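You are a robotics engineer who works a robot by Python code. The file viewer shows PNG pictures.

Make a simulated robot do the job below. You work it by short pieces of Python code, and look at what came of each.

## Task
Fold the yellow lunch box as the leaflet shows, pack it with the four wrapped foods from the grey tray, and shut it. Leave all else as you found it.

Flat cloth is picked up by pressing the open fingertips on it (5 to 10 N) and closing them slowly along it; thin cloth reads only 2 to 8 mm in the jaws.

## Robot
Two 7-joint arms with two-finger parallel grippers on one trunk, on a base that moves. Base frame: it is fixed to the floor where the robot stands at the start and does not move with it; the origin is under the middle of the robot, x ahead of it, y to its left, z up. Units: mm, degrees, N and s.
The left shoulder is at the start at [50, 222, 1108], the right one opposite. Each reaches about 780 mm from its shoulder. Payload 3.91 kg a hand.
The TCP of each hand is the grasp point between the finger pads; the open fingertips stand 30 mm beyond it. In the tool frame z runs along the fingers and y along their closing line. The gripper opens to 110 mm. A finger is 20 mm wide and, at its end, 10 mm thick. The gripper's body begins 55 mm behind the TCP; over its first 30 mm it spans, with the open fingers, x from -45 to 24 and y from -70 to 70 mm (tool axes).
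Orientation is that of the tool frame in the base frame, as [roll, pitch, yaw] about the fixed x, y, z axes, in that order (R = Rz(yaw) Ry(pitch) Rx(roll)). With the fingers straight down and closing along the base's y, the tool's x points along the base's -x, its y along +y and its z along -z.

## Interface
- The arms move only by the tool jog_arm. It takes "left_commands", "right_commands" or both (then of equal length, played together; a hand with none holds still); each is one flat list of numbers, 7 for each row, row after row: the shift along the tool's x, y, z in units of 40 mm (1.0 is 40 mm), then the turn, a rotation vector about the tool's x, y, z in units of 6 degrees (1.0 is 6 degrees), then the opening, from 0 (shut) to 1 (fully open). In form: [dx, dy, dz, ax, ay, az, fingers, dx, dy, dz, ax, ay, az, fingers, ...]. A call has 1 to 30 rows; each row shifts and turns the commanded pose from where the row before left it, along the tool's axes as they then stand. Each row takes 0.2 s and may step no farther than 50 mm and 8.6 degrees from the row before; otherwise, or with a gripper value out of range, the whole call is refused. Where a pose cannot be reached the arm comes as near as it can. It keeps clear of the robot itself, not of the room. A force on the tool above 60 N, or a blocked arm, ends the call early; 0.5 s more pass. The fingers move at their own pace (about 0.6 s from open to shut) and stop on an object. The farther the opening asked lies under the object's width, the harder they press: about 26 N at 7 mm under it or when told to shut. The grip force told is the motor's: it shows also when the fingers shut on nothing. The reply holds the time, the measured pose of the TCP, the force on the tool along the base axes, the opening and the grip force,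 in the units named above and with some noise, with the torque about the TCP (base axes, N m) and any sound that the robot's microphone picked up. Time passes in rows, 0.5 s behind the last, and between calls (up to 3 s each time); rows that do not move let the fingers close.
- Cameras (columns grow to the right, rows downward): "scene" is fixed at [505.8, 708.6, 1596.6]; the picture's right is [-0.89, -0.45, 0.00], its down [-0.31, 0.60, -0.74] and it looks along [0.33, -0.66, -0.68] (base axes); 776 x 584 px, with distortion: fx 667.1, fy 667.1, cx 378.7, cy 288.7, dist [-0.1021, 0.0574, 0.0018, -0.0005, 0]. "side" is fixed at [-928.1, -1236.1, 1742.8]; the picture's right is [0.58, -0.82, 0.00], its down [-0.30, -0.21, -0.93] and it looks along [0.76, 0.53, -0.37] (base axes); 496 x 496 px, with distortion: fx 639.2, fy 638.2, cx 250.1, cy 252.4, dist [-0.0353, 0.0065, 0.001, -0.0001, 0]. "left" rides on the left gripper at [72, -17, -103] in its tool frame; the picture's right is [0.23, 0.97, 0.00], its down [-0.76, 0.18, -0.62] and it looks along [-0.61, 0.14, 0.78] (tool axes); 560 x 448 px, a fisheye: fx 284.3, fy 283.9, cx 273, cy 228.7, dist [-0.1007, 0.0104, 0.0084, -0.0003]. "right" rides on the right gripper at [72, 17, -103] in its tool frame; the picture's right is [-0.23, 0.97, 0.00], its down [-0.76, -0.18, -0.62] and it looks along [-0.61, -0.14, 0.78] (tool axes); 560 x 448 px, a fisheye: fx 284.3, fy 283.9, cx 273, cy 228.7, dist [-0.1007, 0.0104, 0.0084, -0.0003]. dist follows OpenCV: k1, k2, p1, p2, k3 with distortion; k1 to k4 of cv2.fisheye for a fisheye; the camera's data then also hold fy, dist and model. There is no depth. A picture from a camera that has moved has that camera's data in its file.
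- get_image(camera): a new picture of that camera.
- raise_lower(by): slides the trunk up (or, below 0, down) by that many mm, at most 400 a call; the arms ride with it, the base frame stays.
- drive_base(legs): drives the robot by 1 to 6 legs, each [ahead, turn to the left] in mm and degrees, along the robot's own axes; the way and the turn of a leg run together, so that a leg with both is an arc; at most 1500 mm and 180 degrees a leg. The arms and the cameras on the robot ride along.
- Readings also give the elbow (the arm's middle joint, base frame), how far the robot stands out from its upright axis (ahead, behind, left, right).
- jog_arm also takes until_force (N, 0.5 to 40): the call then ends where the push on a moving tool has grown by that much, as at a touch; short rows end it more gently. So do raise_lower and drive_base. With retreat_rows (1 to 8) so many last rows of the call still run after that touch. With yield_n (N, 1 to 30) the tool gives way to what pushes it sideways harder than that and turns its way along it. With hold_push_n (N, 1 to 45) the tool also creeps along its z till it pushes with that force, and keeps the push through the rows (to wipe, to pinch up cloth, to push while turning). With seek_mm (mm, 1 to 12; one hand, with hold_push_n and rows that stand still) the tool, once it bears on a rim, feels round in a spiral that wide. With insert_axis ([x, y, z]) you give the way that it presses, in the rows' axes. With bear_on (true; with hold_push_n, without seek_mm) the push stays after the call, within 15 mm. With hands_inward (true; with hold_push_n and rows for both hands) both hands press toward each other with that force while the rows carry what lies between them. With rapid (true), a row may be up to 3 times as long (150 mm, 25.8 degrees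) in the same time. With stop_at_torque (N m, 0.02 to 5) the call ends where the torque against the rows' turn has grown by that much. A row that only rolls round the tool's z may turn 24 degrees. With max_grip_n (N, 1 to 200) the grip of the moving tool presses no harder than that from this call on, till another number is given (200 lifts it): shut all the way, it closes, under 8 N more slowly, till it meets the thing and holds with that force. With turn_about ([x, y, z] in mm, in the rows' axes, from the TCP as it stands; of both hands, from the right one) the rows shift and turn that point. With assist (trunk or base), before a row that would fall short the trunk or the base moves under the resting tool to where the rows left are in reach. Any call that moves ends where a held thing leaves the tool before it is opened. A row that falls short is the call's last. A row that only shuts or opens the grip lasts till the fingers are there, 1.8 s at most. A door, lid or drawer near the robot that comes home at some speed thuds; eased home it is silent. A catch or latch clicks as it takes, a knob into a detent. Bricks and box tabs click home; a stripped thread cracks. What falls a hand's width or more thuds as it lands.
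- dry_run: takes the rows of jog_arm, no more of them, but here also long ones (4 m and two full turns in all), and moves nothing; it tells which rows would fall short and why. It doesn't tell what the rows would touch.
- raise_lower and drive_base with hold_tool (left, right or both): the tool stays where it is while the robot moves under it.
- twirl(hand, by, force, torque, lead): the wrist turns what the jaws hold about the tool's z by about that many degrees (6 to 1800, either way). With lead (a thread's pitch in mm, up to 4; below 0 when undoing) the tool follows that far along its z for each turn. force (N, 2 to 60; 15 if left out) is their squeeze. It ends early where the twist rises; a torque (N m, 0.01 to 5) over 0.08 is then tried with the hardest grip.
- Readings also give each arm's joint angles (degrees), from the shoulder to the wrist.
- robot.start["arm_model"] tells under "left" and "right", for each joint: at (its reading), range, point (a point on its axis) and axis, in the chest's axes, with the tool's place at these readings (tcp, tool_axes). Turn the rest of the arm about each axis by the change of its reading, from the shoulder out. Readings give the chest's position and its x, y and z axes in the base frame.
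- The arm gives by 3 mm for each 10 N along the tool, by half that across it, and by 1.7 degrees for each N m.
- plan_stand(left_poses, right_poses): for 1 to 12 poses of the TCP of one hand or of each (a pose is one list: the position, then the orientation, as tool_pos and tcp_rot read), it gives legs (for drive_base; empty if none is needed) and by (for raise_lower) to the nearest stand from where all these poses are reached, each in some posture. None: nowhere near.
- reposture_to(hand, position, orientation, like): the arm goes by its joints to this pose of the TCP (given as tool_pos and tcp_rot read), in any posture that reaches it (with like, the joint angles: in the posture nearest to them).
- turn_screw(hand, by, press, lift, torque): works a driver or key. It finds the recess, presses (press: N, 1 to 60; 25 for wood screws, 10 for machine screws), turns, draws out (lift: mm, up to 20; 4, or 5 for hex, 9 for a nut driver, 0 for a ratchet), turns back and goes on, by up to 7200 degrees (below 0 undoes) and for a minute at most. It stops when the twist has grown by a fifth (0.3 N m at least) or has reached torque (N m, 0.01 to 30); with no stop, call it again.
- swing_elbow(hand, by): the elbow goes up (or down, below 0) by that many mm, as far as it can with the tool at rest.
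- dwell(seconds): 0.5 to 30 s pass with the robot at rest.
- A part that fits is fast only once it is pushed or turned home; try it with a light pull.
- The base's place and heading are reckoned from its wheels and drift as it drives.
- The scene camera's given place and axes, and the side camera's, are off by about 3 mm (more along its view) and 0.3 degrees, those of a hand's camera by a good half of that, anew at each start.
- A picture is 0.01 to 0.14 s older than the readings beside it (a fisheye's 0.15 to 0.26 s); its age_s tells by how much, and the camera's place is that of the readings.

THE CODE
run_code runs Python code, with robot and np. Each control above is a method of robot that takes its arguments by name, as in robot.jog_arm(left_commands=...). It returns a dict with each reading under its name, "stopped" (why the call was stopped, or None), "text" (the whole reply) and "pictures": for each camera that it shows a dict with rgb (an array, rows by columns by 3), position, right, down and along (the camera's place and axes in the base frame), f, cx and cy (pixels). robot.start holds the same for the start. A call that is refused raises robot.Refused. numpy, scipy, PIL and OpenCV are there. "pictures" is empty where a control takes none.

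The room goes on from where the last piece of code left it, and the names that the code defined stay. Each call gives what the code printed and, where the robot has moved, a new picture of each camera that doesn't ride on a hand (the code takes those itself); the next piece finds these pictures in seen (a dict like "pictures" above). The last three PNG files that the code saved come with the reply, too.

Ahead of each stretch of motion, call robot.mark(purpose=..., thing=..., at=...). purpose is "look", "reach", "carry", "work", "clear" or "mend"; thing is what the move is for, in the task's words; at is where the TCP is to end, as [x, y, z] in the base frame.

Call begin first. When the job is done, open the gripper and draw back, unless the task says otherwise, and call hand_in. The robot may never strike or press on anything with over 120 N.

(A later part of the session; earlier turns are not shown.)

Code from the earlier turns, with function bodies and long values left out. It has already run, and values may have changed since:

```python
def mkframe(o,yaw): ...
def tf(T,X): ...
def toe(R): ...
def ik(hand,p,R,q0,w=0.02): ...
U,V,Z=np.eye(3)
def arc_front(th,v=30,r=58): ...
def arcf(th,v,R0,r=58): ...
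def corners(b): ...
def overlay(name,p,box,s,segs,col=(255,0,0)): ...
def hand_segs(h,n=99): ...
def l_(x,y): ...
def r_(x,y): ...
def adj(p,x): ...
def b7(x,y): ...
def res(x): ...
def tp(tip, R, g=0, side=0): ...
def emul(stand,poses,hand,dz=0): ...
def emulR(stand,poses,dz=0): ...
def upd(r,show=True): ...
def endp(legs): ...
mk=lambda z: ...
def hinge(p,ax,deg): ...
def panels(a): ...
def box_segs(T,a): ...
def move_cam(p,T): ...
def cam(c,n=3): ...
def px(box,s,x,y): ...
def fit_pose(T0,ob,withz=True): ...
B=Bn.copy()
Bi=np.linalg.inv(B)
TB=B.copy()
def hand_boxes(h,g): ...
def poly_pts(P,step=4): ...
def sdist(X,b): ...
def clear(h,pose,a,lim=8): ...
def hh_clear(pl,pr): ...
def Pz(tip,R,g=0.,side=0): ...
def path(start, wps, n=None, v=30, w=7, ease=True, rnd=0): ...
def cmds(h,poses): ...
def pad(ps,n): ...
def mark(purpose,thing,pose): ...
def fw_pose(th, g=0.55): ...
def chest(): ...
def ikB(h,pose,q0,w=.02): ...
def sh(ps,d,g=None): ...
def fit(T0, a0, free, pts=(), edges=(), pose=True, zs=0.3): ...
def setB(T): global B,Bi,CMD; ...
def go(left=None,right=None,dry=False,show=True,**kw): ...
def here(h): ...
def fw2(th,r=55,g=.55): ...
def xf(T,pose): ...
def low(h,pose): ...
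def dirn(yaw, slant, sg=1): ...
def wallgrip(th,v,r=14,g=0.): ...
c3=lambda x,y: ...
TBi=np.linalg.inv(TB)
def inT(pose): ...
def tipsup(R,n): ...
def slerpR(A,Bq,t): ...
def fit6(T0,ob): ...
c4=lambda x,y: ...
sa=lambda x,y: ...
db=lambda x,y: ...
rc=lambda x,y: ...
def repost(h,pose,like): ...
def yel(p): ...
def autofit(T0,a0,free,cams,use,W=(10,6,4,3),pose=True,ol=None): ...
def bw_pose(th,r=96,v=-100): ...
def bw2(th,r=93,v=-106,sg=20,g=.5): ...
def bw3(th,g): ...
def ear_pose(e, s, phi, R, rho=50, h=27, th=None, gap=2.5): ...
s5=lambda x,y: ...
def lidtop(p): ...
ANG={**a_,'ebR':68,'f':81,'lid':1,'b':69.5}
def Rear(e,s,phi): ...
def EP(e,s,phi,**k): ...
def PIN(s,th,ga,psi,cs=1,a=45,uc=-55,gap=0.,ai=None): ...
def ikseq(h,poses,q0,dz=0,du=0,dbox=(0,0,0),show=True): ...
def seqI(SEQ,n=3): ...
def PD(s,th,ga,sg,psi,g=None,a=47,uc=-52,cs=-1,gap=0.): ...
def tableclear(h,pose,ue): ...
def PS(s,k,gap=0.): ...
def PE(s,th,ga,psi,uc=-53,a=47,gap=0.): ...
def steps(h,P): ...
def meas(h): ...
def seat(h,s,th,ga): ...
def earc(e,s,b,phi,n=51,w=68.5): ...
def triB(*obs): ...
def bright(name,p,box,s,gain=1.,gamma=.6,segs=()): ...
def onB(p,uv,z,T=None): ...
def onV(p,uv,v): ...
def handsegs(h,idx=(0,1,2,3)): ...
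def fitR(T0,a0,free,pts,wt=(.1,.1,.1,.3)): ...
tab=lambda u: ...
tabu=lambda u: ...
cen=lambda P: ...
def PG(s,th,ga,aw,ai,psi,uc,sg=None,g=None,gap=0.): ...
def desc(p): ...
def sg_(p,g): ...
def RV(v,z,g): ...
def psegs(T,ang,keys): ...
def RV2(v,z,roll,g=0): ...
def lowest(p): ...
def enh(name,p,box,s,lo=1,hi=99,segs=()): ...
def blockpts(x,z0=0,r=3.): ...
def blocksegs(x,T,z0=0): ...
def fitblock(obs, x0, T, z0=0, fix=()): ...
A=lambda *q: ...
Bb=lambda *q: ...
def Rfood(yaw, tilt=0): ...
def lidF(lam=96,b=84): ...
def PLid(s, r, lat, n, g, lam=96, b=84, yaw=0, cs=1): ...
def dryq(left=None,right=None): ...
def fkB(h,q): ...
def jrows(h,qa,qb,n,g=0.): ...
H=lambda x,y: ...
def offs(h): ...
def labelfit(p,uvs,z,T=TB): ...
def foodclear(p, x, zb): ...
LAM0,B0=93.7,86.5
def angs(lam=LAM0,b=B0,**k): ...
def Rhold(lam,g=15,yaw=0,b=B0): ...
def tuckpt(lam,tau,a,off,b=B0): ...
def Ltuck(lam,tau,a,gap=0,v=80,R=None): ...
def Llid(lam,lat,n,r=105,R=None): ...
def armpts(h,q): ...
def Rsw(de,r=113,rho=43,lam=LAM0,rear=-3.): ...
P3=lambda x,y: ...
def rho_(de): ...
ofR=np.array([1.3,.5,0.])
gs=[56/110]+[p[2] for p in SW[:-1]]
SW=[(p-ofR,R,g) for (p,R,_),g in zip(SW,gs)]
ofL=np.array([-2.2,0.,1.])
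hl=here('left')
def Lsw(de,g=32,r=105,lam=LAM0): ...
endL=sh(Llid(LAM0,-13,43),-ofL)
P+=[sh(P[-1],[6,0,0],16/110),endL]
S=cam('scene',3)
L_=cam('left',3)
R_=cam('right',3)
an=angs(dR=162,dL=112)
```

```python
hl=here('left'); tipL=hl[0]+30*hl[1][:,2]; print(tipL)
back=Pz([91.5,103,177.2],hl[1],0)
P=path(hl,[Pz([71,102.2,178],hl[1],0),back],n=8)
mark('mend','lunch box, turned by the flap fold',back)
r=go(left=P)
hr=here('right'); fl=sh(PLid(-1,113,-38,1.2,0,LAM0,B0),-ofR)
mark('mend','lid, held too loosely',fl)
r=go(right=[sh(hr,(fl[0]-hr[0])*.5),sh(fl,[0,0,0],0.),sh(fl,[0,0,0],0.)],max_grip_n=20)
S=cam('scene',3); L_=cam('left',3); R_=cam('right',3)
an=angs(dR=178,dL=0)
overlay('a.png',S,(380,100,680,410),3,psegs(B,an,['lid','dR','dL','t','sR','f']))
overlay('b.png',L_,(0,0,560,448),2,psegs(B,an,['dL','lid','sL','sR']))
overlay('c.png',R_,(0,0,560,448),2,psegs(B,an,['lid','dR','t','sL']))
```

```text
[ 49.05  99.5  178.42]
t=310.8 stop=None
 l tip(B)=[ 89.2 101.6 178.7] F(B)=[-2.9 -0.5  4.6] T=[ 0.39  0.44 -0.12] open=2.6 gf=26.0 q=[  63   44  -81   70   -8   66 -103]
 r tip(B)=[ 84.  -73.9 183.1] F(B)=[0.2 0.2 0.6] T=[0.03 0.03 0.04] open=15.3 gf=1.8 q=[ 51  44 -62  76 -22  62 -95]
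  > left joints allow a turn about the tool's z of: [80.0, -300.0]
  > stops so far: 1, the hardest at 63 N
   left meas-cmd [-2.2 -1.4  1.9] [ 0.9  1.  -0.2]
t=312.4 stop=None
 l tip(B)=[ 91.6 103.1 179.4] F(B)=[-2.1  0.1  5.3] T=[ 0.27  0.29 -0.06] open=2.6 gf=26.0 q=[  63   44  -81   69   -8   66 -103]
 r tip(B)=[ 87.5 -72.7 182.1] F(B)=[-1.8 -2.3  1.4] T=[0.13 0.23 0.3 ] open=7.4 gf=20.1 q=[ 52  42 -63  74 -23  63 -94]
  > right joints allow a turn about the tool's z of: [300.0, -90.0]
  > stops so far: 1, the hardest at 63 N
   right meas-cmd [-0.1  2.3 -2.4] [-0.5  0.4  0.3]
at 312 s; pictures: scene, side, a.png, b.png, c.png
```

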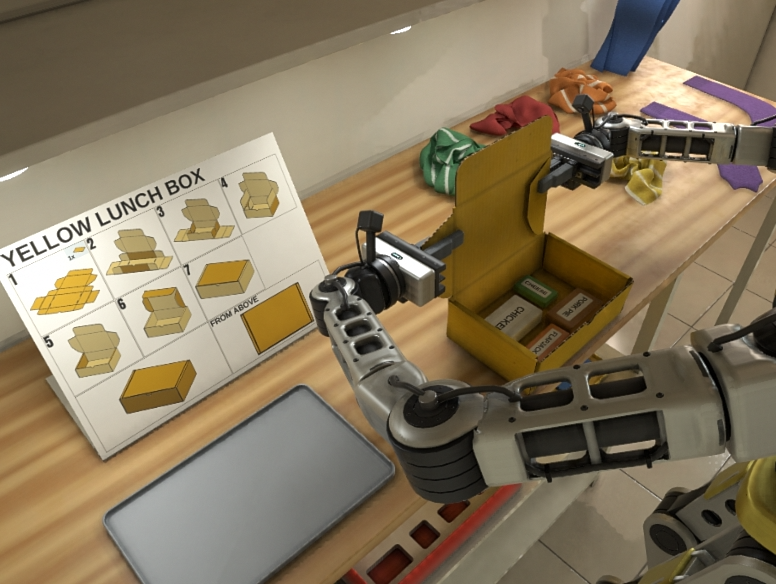

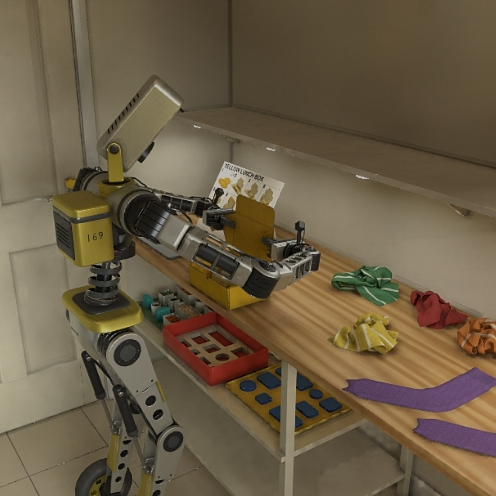

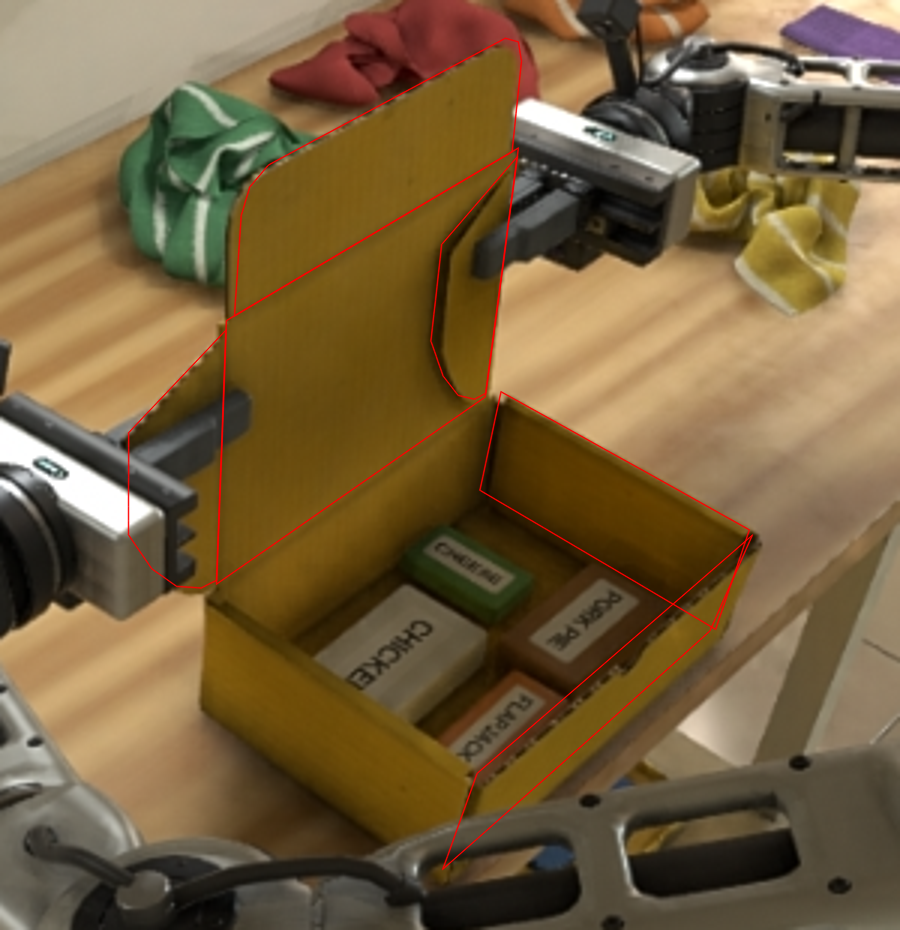

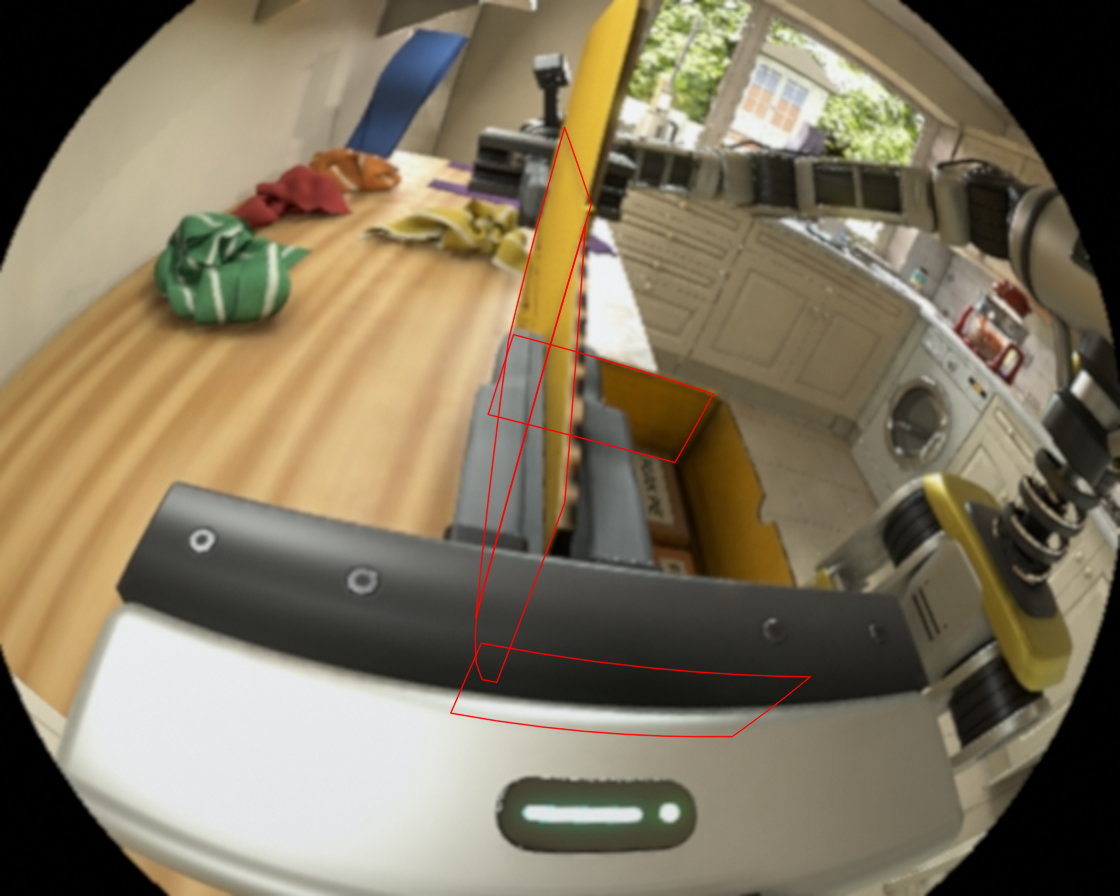

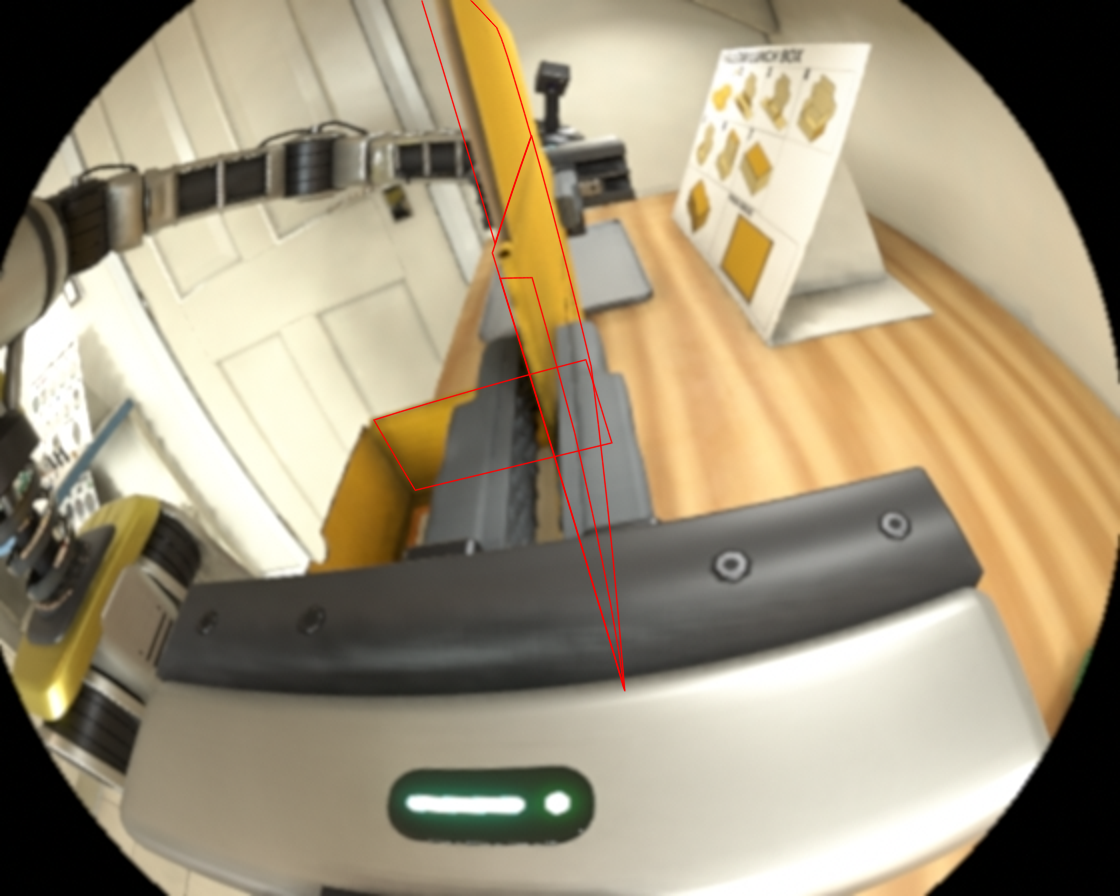

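```python
hl=here('left'); ofL=np.array([-1.5,0,1.])
P=[sh(hl,[0,0,0],32/110),sh(PLid(1,105,14,-1,32,LAM0,B0),-ofL),sh(PLid(1,105,42,1,32,LAM0,B0),-ofL),sh(PLid(1,105,54,8,32,LAM0,B0),-ofL)]+[sh(Lsw(d),-ofL) for d in (6,17,29,40,48)]
print(steps('left',P))
mark('work','left dust flap',P[-1])
r=go(left=P)
S=cam('scene',3); L_=cam('left',3); R_=cam('right',3)
an=angs(dR=172,dL=48)
overlay('a.png',S,(380,100,680,410),3,psegs(B,an,['lid','dR','dL','t','sR','f']))
overlay('b.png',L_,(0,0,560,448),2,psegs(B,an,['dL','lid','sL','sR']))
```

```text
[(0, np.float64(0.0)), (24, np.float64(0.0)), (28, np.float64(0.0)), (14, np.float64(0.0)), (12, np.float64(0.0)), (10, np.float64(0.0)), (11, np.float64(0.0)), (10, np.float64(0.0)), (7, np.float64(0.0))]
t=315.5 stop=None
 l tip(B)=[ 40.4 145.2 179.6] F(B)=[ 1.6  3.4 -1.7] T=[ 0.08 -0.    0.06] open=31.8 gf=0.8 q=[  57   57  -78   82   -8   66 -105]
 r tip(B)=[ 88.5 -72.9 183.2] F(B)=[-2.1 -1.3 -0.5] T=[ 0.18 -0.01  0.43] open=7.4 gf=20.4 q=[ 52  42 -63  74 -23  63 -95]
  > left joints allow a turn about the tool's z of: [100.0, -300.0]
  > stops so far: 1, the hardest at 63 N
   left meas-cmd [-0.8 -0.3  1. ] [0.6 0.2 0.3]
at 315 s; pictures: scene, side, a.png, b.png
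```

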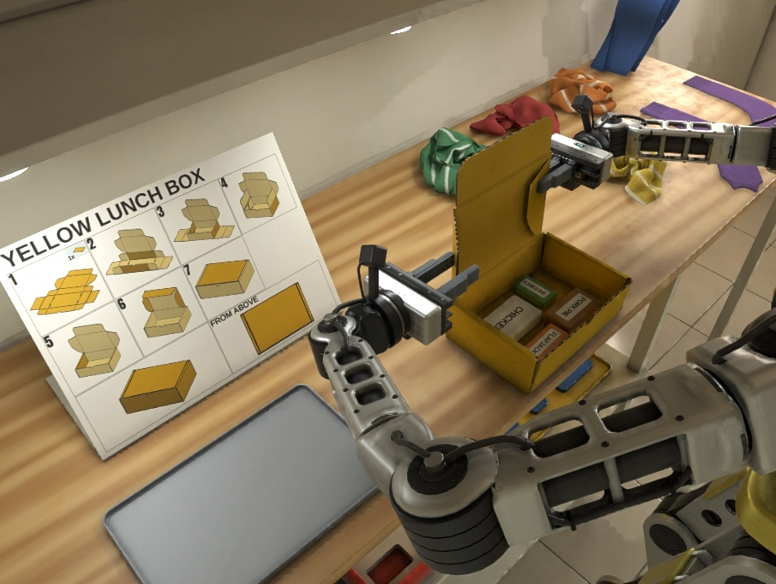

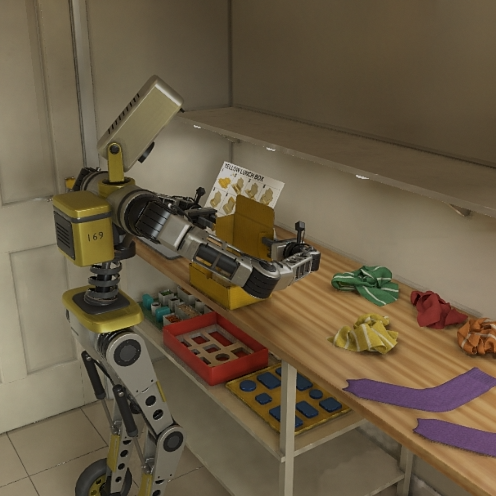

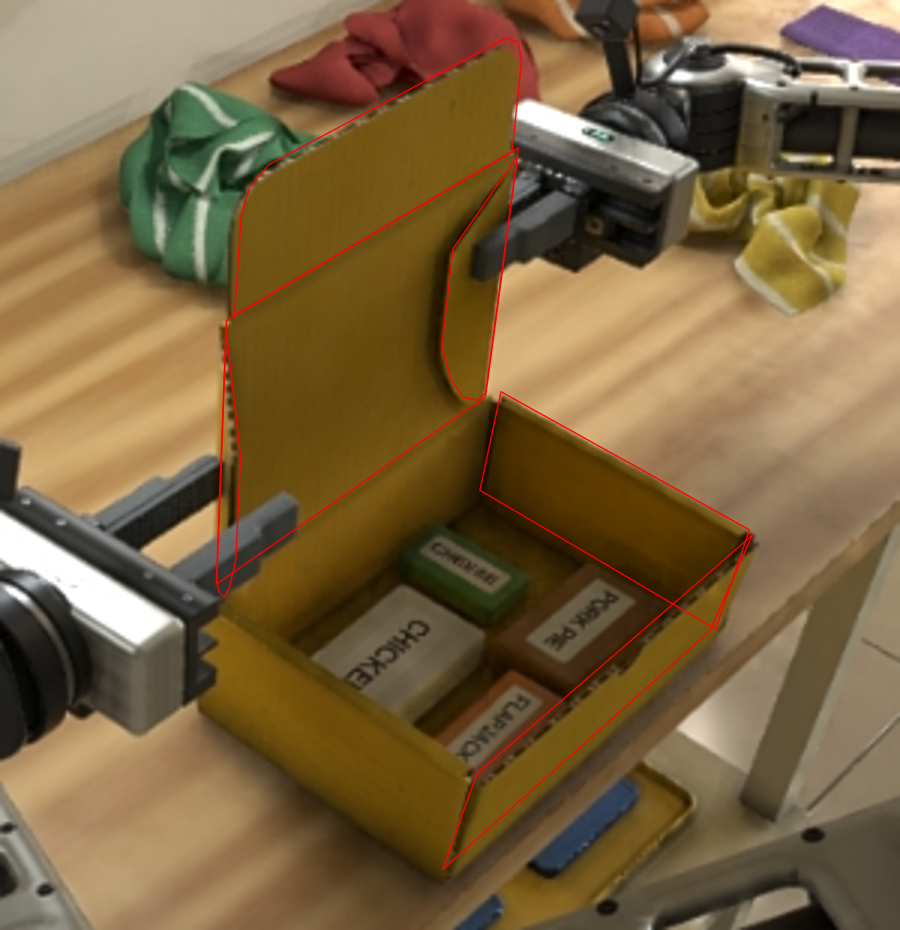

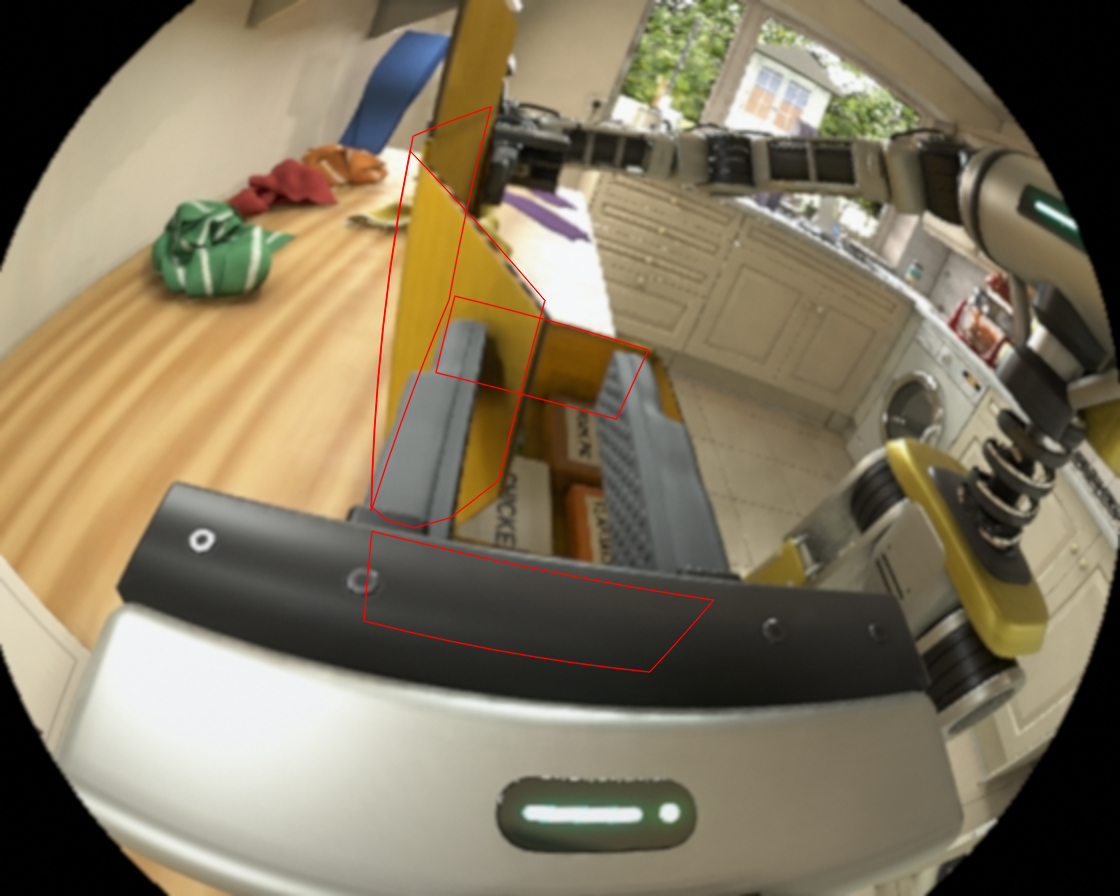

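```python
ofL=np.array([0.,0,1.])
P=[sh(Lsw(d),-ofL) for d in (59,73,87,100,113)]
endL=sh(Llid(LAM0,-14,44),-ofL)
P+=[sh(P[-1],[6,0,0],16/110),endL]
print(steps('left',P))
mark('work','left dust flap',endL)
r=go(left=P)
S=cam('scene',3); L_=cam('left',3); R_=cam('right',3)
an=angs(dR=172,dL=113)
overlay('a.png',S,(380,100,680,410),3,psegs(B,an,['lid','dR','dL','t','sR','f','sL']))
overlay('b.png',L_,(0,0,560,448),2,psegs(B,an,['dL','lid','sL','sR']))
overlay('c.png',R_,(0,0,560,448),2,psegs(B,an,['lid','dL','t','sL','f']))
```

```text
[(10, np.float64(0.0)), (11, np.float64(0.0)), (11, np.float64(0.0)), (8, np.float64(0.0)), (8, np.float64(0.0)), (6, np.float64(0.0)), (8, np.float64(0.0))]
t=317.3 stop=None
 l tip(B)=[ 45.9  97.9 178.7] F(B)=[-2.   1.4  0.6] T=[-0.06 -0.   -0.08] open=0.1 gf=20.0 q=[  58   52  -79   83   -9   60 -105]
 r tip(B)=[ 90.  -73.  182.4] F(B)=[ 1.5 -1.7  0.4] T=[ 0.08  0.06 -0.15] open=7.5 gf=19.9 q=[ 52  42 -62  74 -23  62 -95]
  > left joints allow a turn about the tool's z of: [100.0, -310.0]
  > stops so far: 1, the hardest at 63 N
   left meas-cmd [-0.1 -0.6  0.5] [0.4 0.1 0.2]
at 317 s; pictures: scene, side, a.png, b.png, c.png
```

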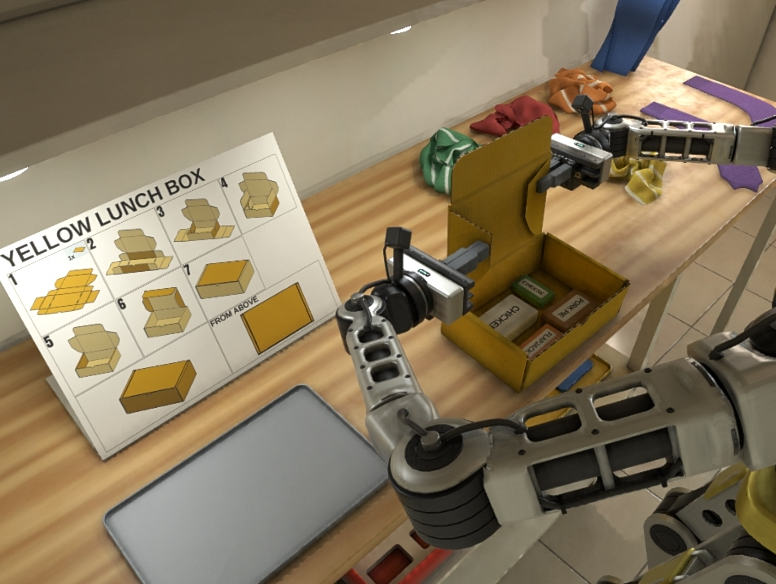

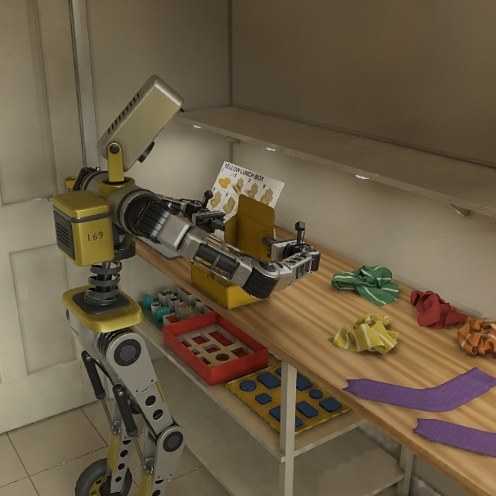

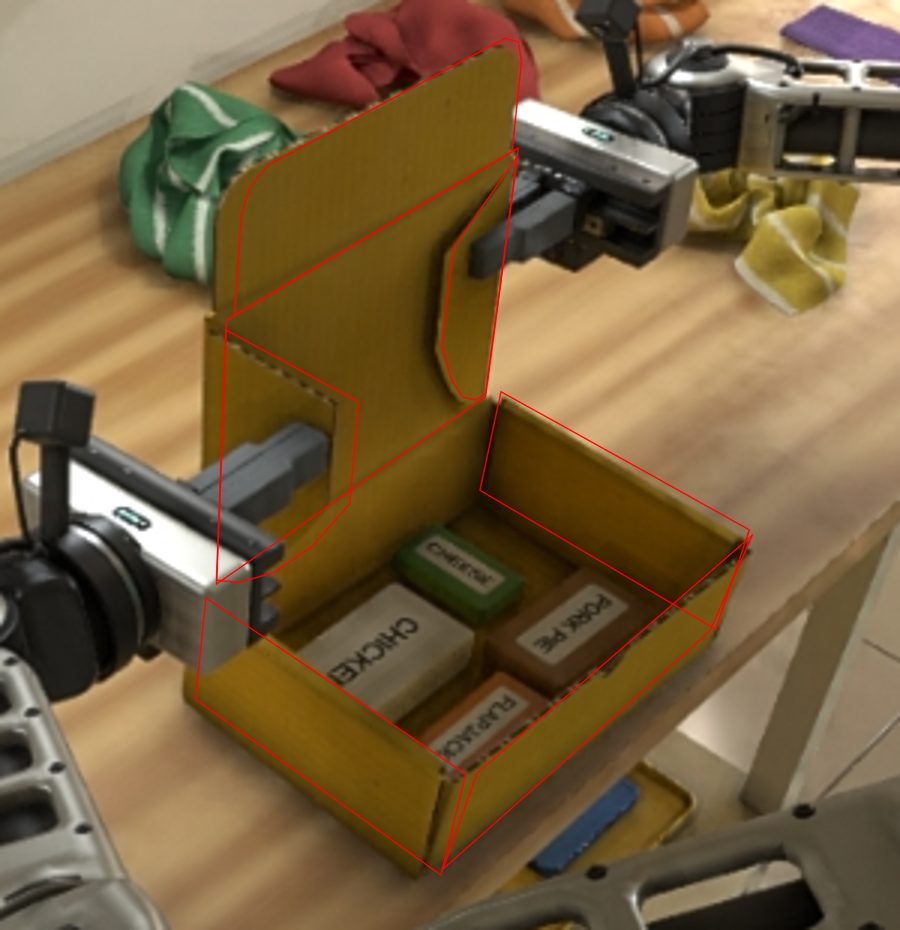

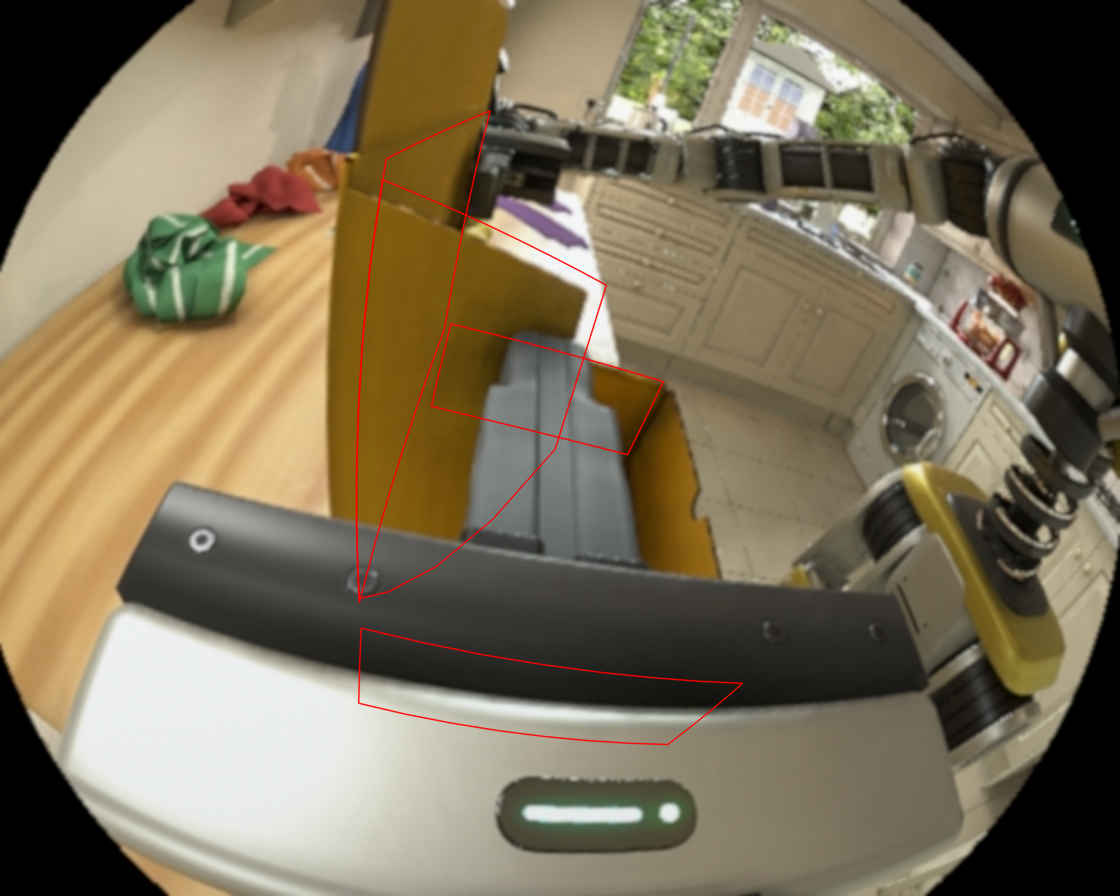

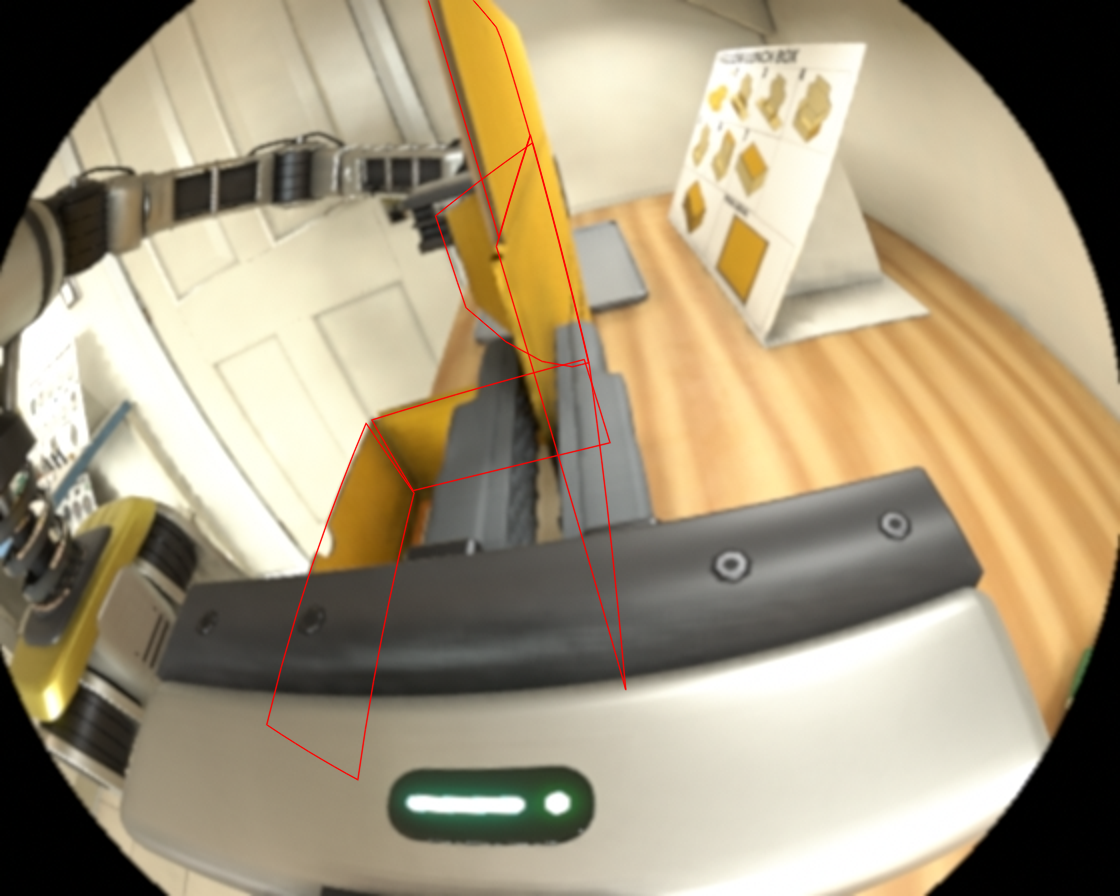

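```python
D=cam('side',4)
T0=B@mkframe([89.5,-80,0],-2)@mkframe([-89.5,80,0],0)
T,a=fit(T0,an,['b','lid','dL'],pts=[(S,'sL',3,P3(441,772)),(S,'sL',1,P3(183,697)),(S,'sL',0,P3(420,876)),(S,'sR',3,P3(747,539)),(S,'sR',2,P3(499,397)),(S,'lid',2,P3(207,315)),(R_,'lid',3,H(499,250)),(L_,'lid',2,H(348,157)),(L_,'dL',5,H(587,293)),(L_,'sR',3,H(668,384)),(R_,'sL',3,H(376,419))])
print('table',tf(TBi,T[:3,3]),toe(TB[:3,:3].T@T[:3,:3]),'in B',tf(Bi,T[:3,3]))
Pn=panels(a); print('hinge in B',np.round(tf(Bi@T,Pn['lid'][:2]),1).tolist(),'top',np.round(tf(Bi@T,Pn['lid'][2:]),1).tolist())
overlay('a.png',S,(380,100,680,410),3,psegs(T,a,['lid','dR','dL','t','sR','f','sL']))
overlay('b.png',L_,(0,0,560,448),2,psegs(T,a,['dL','lid','f','sR']))
overlay('c.png',R_,(0,0,560,448),2,psegs(T,a,['lid','dL','t','sL','f']))
```

```text
dpose [-0.93  1.08 -0.12 -0.77] {'b': 84.6, 'lid': 1.6, 'dL': 107.4} rms 1.06
table [-14.27 118.06  -0.77] [ 0.    0.   -1.97] in B [ 1.95  4.18 -0.77]
hinge in B [[83.1, -111.4, 71.9], [91.4, 113.5, 71.9]] top [[101.5, 113.1, 227.1], [93.2, -111.8, 227.1]]
at 317 s; pictures: a.png, b.png, c.png
```

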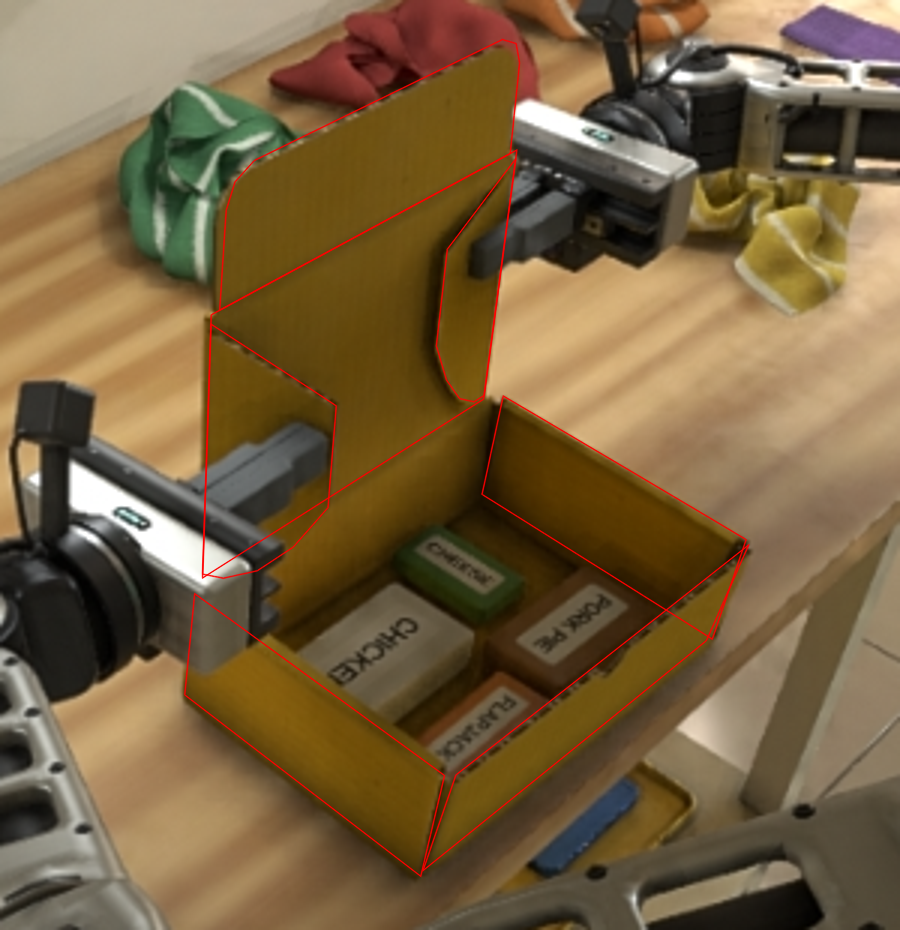

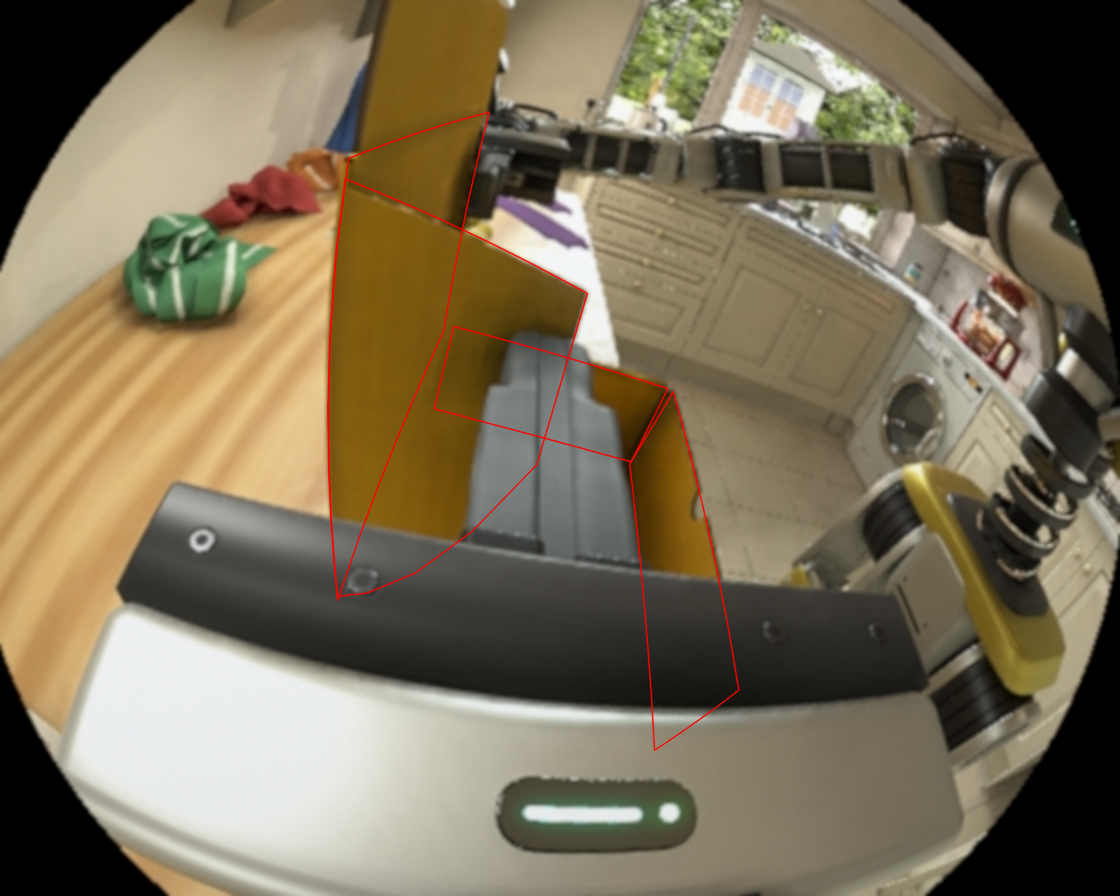

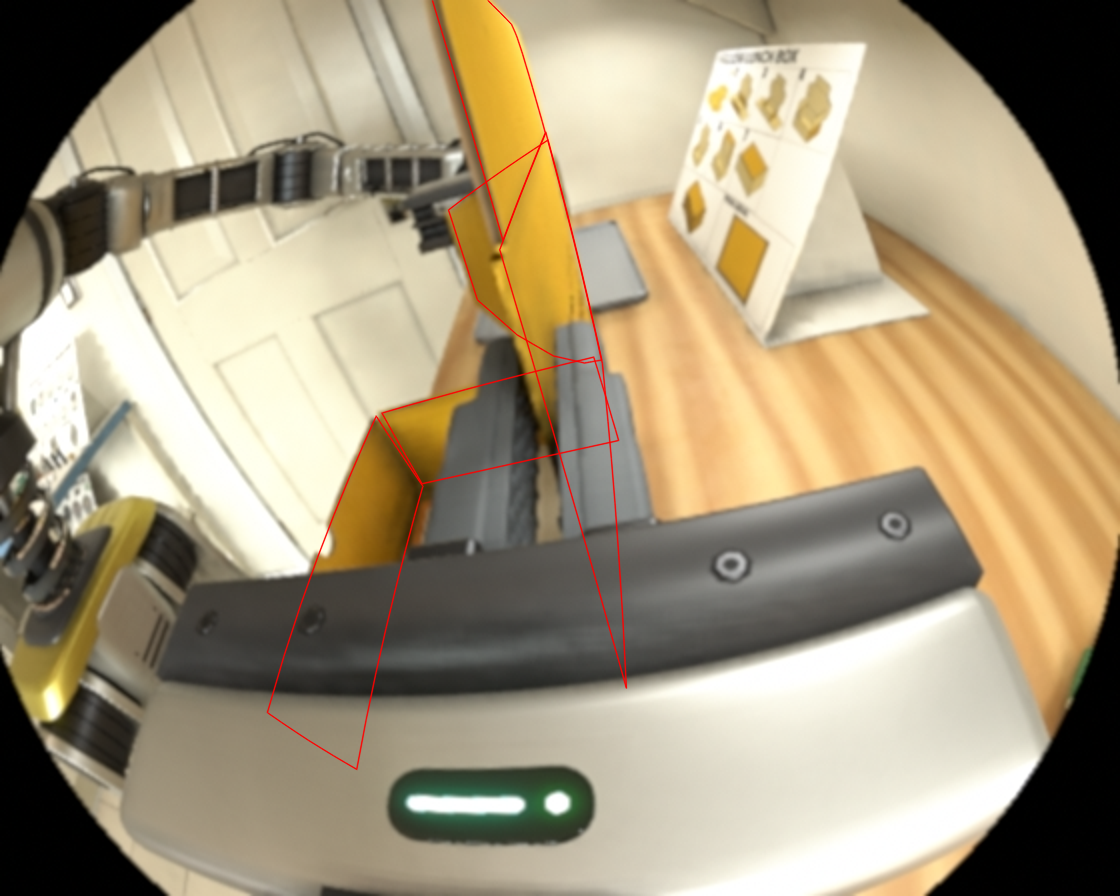

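```python
setB(T); B0=84.6; LAM0=93.8; ANG.update(b=B0)
hr0=here('right'); hl=here('left'); mr=meas('right'); ofR=offs('right'); ofL=offs('left'); print(ofR,ofL)
Hh=lidF(LAM0,B0)[0]; print(Hh)
def Rlid(lam,g=0.):
    M=hinge(Hh,-V,LAM0-lam); p=xf(M,(hr0[0]+ofR,hr0[1],g)); return sh(p,-ofR)
print(desc(Rlid(35)))
tipm=meas('left')[0]+30*meas('left')[1][:,2]; _,er,en=lidF(LAM0,B0); r0,n0,l0=(tipm-Hh)@er,(tipm-Hh)@en,tipm[1]-112.5; print(r0,n0,l0)
lams=[90,83,75.5,68,60.5,53,46,40,36.5,35]
PR=[Rlid(l) for l in lams]
PL=[]
for l in lams:
    f=(LAM0-l)/(LAM0-35); PL.append(sh(Llid(l,l0+1.5*f,n0+(43-n0)*f,r0+(108-r0)*f,hl[1]),-ofL))
print(steps('right',PR),dryq(PL,PR)); print([clear('left',p,angs(l,B0,dL=108,dR=172),10) for p,l in zip(PL[-3:],lams[-3:])], clear('right',PR[-1],angs(35,B0,dL=108,dR=172),10))
mark('work','lid of the lunch box',PR[-1])
r=go(left=PL,right=PR)
S=cam('scene',3); L_=cam('left',3); R_=cam('right',3)
an=angs(35,B0,dR=172,dL=110)
overlay('a.png',S,(410,160,670,410),4,psegs(B,an,['lid','dL','t','sR','f','sL']))
overlay('b.png',L_,(0,0,560,448),2,psegs(B,an,['dL','lid','sL','t']))
overlay('c.png',R_,(0,0,560,448),2,psegs(B,an,['lid','dL','t','sL','f']))
```

```text
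box in table frame [-14.27 118.06   0.  ] yaw -2.0
[ 2.    2.06 -2.06] [-0.04 -0.61  0.46]
[85.42  0.   71.67]
tip [ -8.8 -76.  135.7] z [-0.02  1.   -0.03] x [-0.82  0.    0.57] g 0.0
103.83288073818831 51.95051108271536 -17.228583424527784
[(7, np.float64(3.8)), (14, np.float64(7.0)), (15, np.float64(7.5)), (15, np.float64(7.5)), (15, np.float64(7.5)), (15, np.float64(7.5)), (14, np.float64(7.0)), (12, np.float64(6.0)), (7, np.float64(3.5)), (3, np.float64(1.5))] every row is in reach
[['tip+/dL -1', 'tip-/dL -3'], ['tip+/dL -1', 'tip-/dL -3'], ['tip+/dL -2', 'tip-/dL -3']] ['tip+/lid -2', 'tip-/lid 1', 'fin+/lid -1', 'fin-/lid 1', 'tip+/dR 0', 'tip-/dR -3', 'fin+/dR -1', 'fin-/dR -0']
t=319.5 stop=None
 l tip(B)=[-29.2  97.4  97.6] F(B)=[-1.1  0.8 -1.2] T=[ 0.03  0.   -0.03] open=0.1 gf=19.9 q=[  45   56  -81   89   -7   58 -119]
 r tip(B)=[ -7.4 -73.7 134.8] F(B)=[-1.4 -2.7  3.7] T=[-0.05  0.16 -0.16] open=7.4 gf=19.7 q=[  28   51  -49   97  -33   53 -153]
  > left joints allow a turn about the tool's z of: [90.0, -320.0]
  > right joints allow a turn about the tool's z of: [360.0, -40.0]
  > stops so far: 1, the hardest at 63 N
   left meas-cmd [-1.7  0.   0. ] [0.6 0.3 0.4]
   right meas-cmd [ 1.3  2.3 -0.6] [-0.6  0.4 -0.1]
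at 320 s; pictures: scene, side, a.png, b.png, c.png
```

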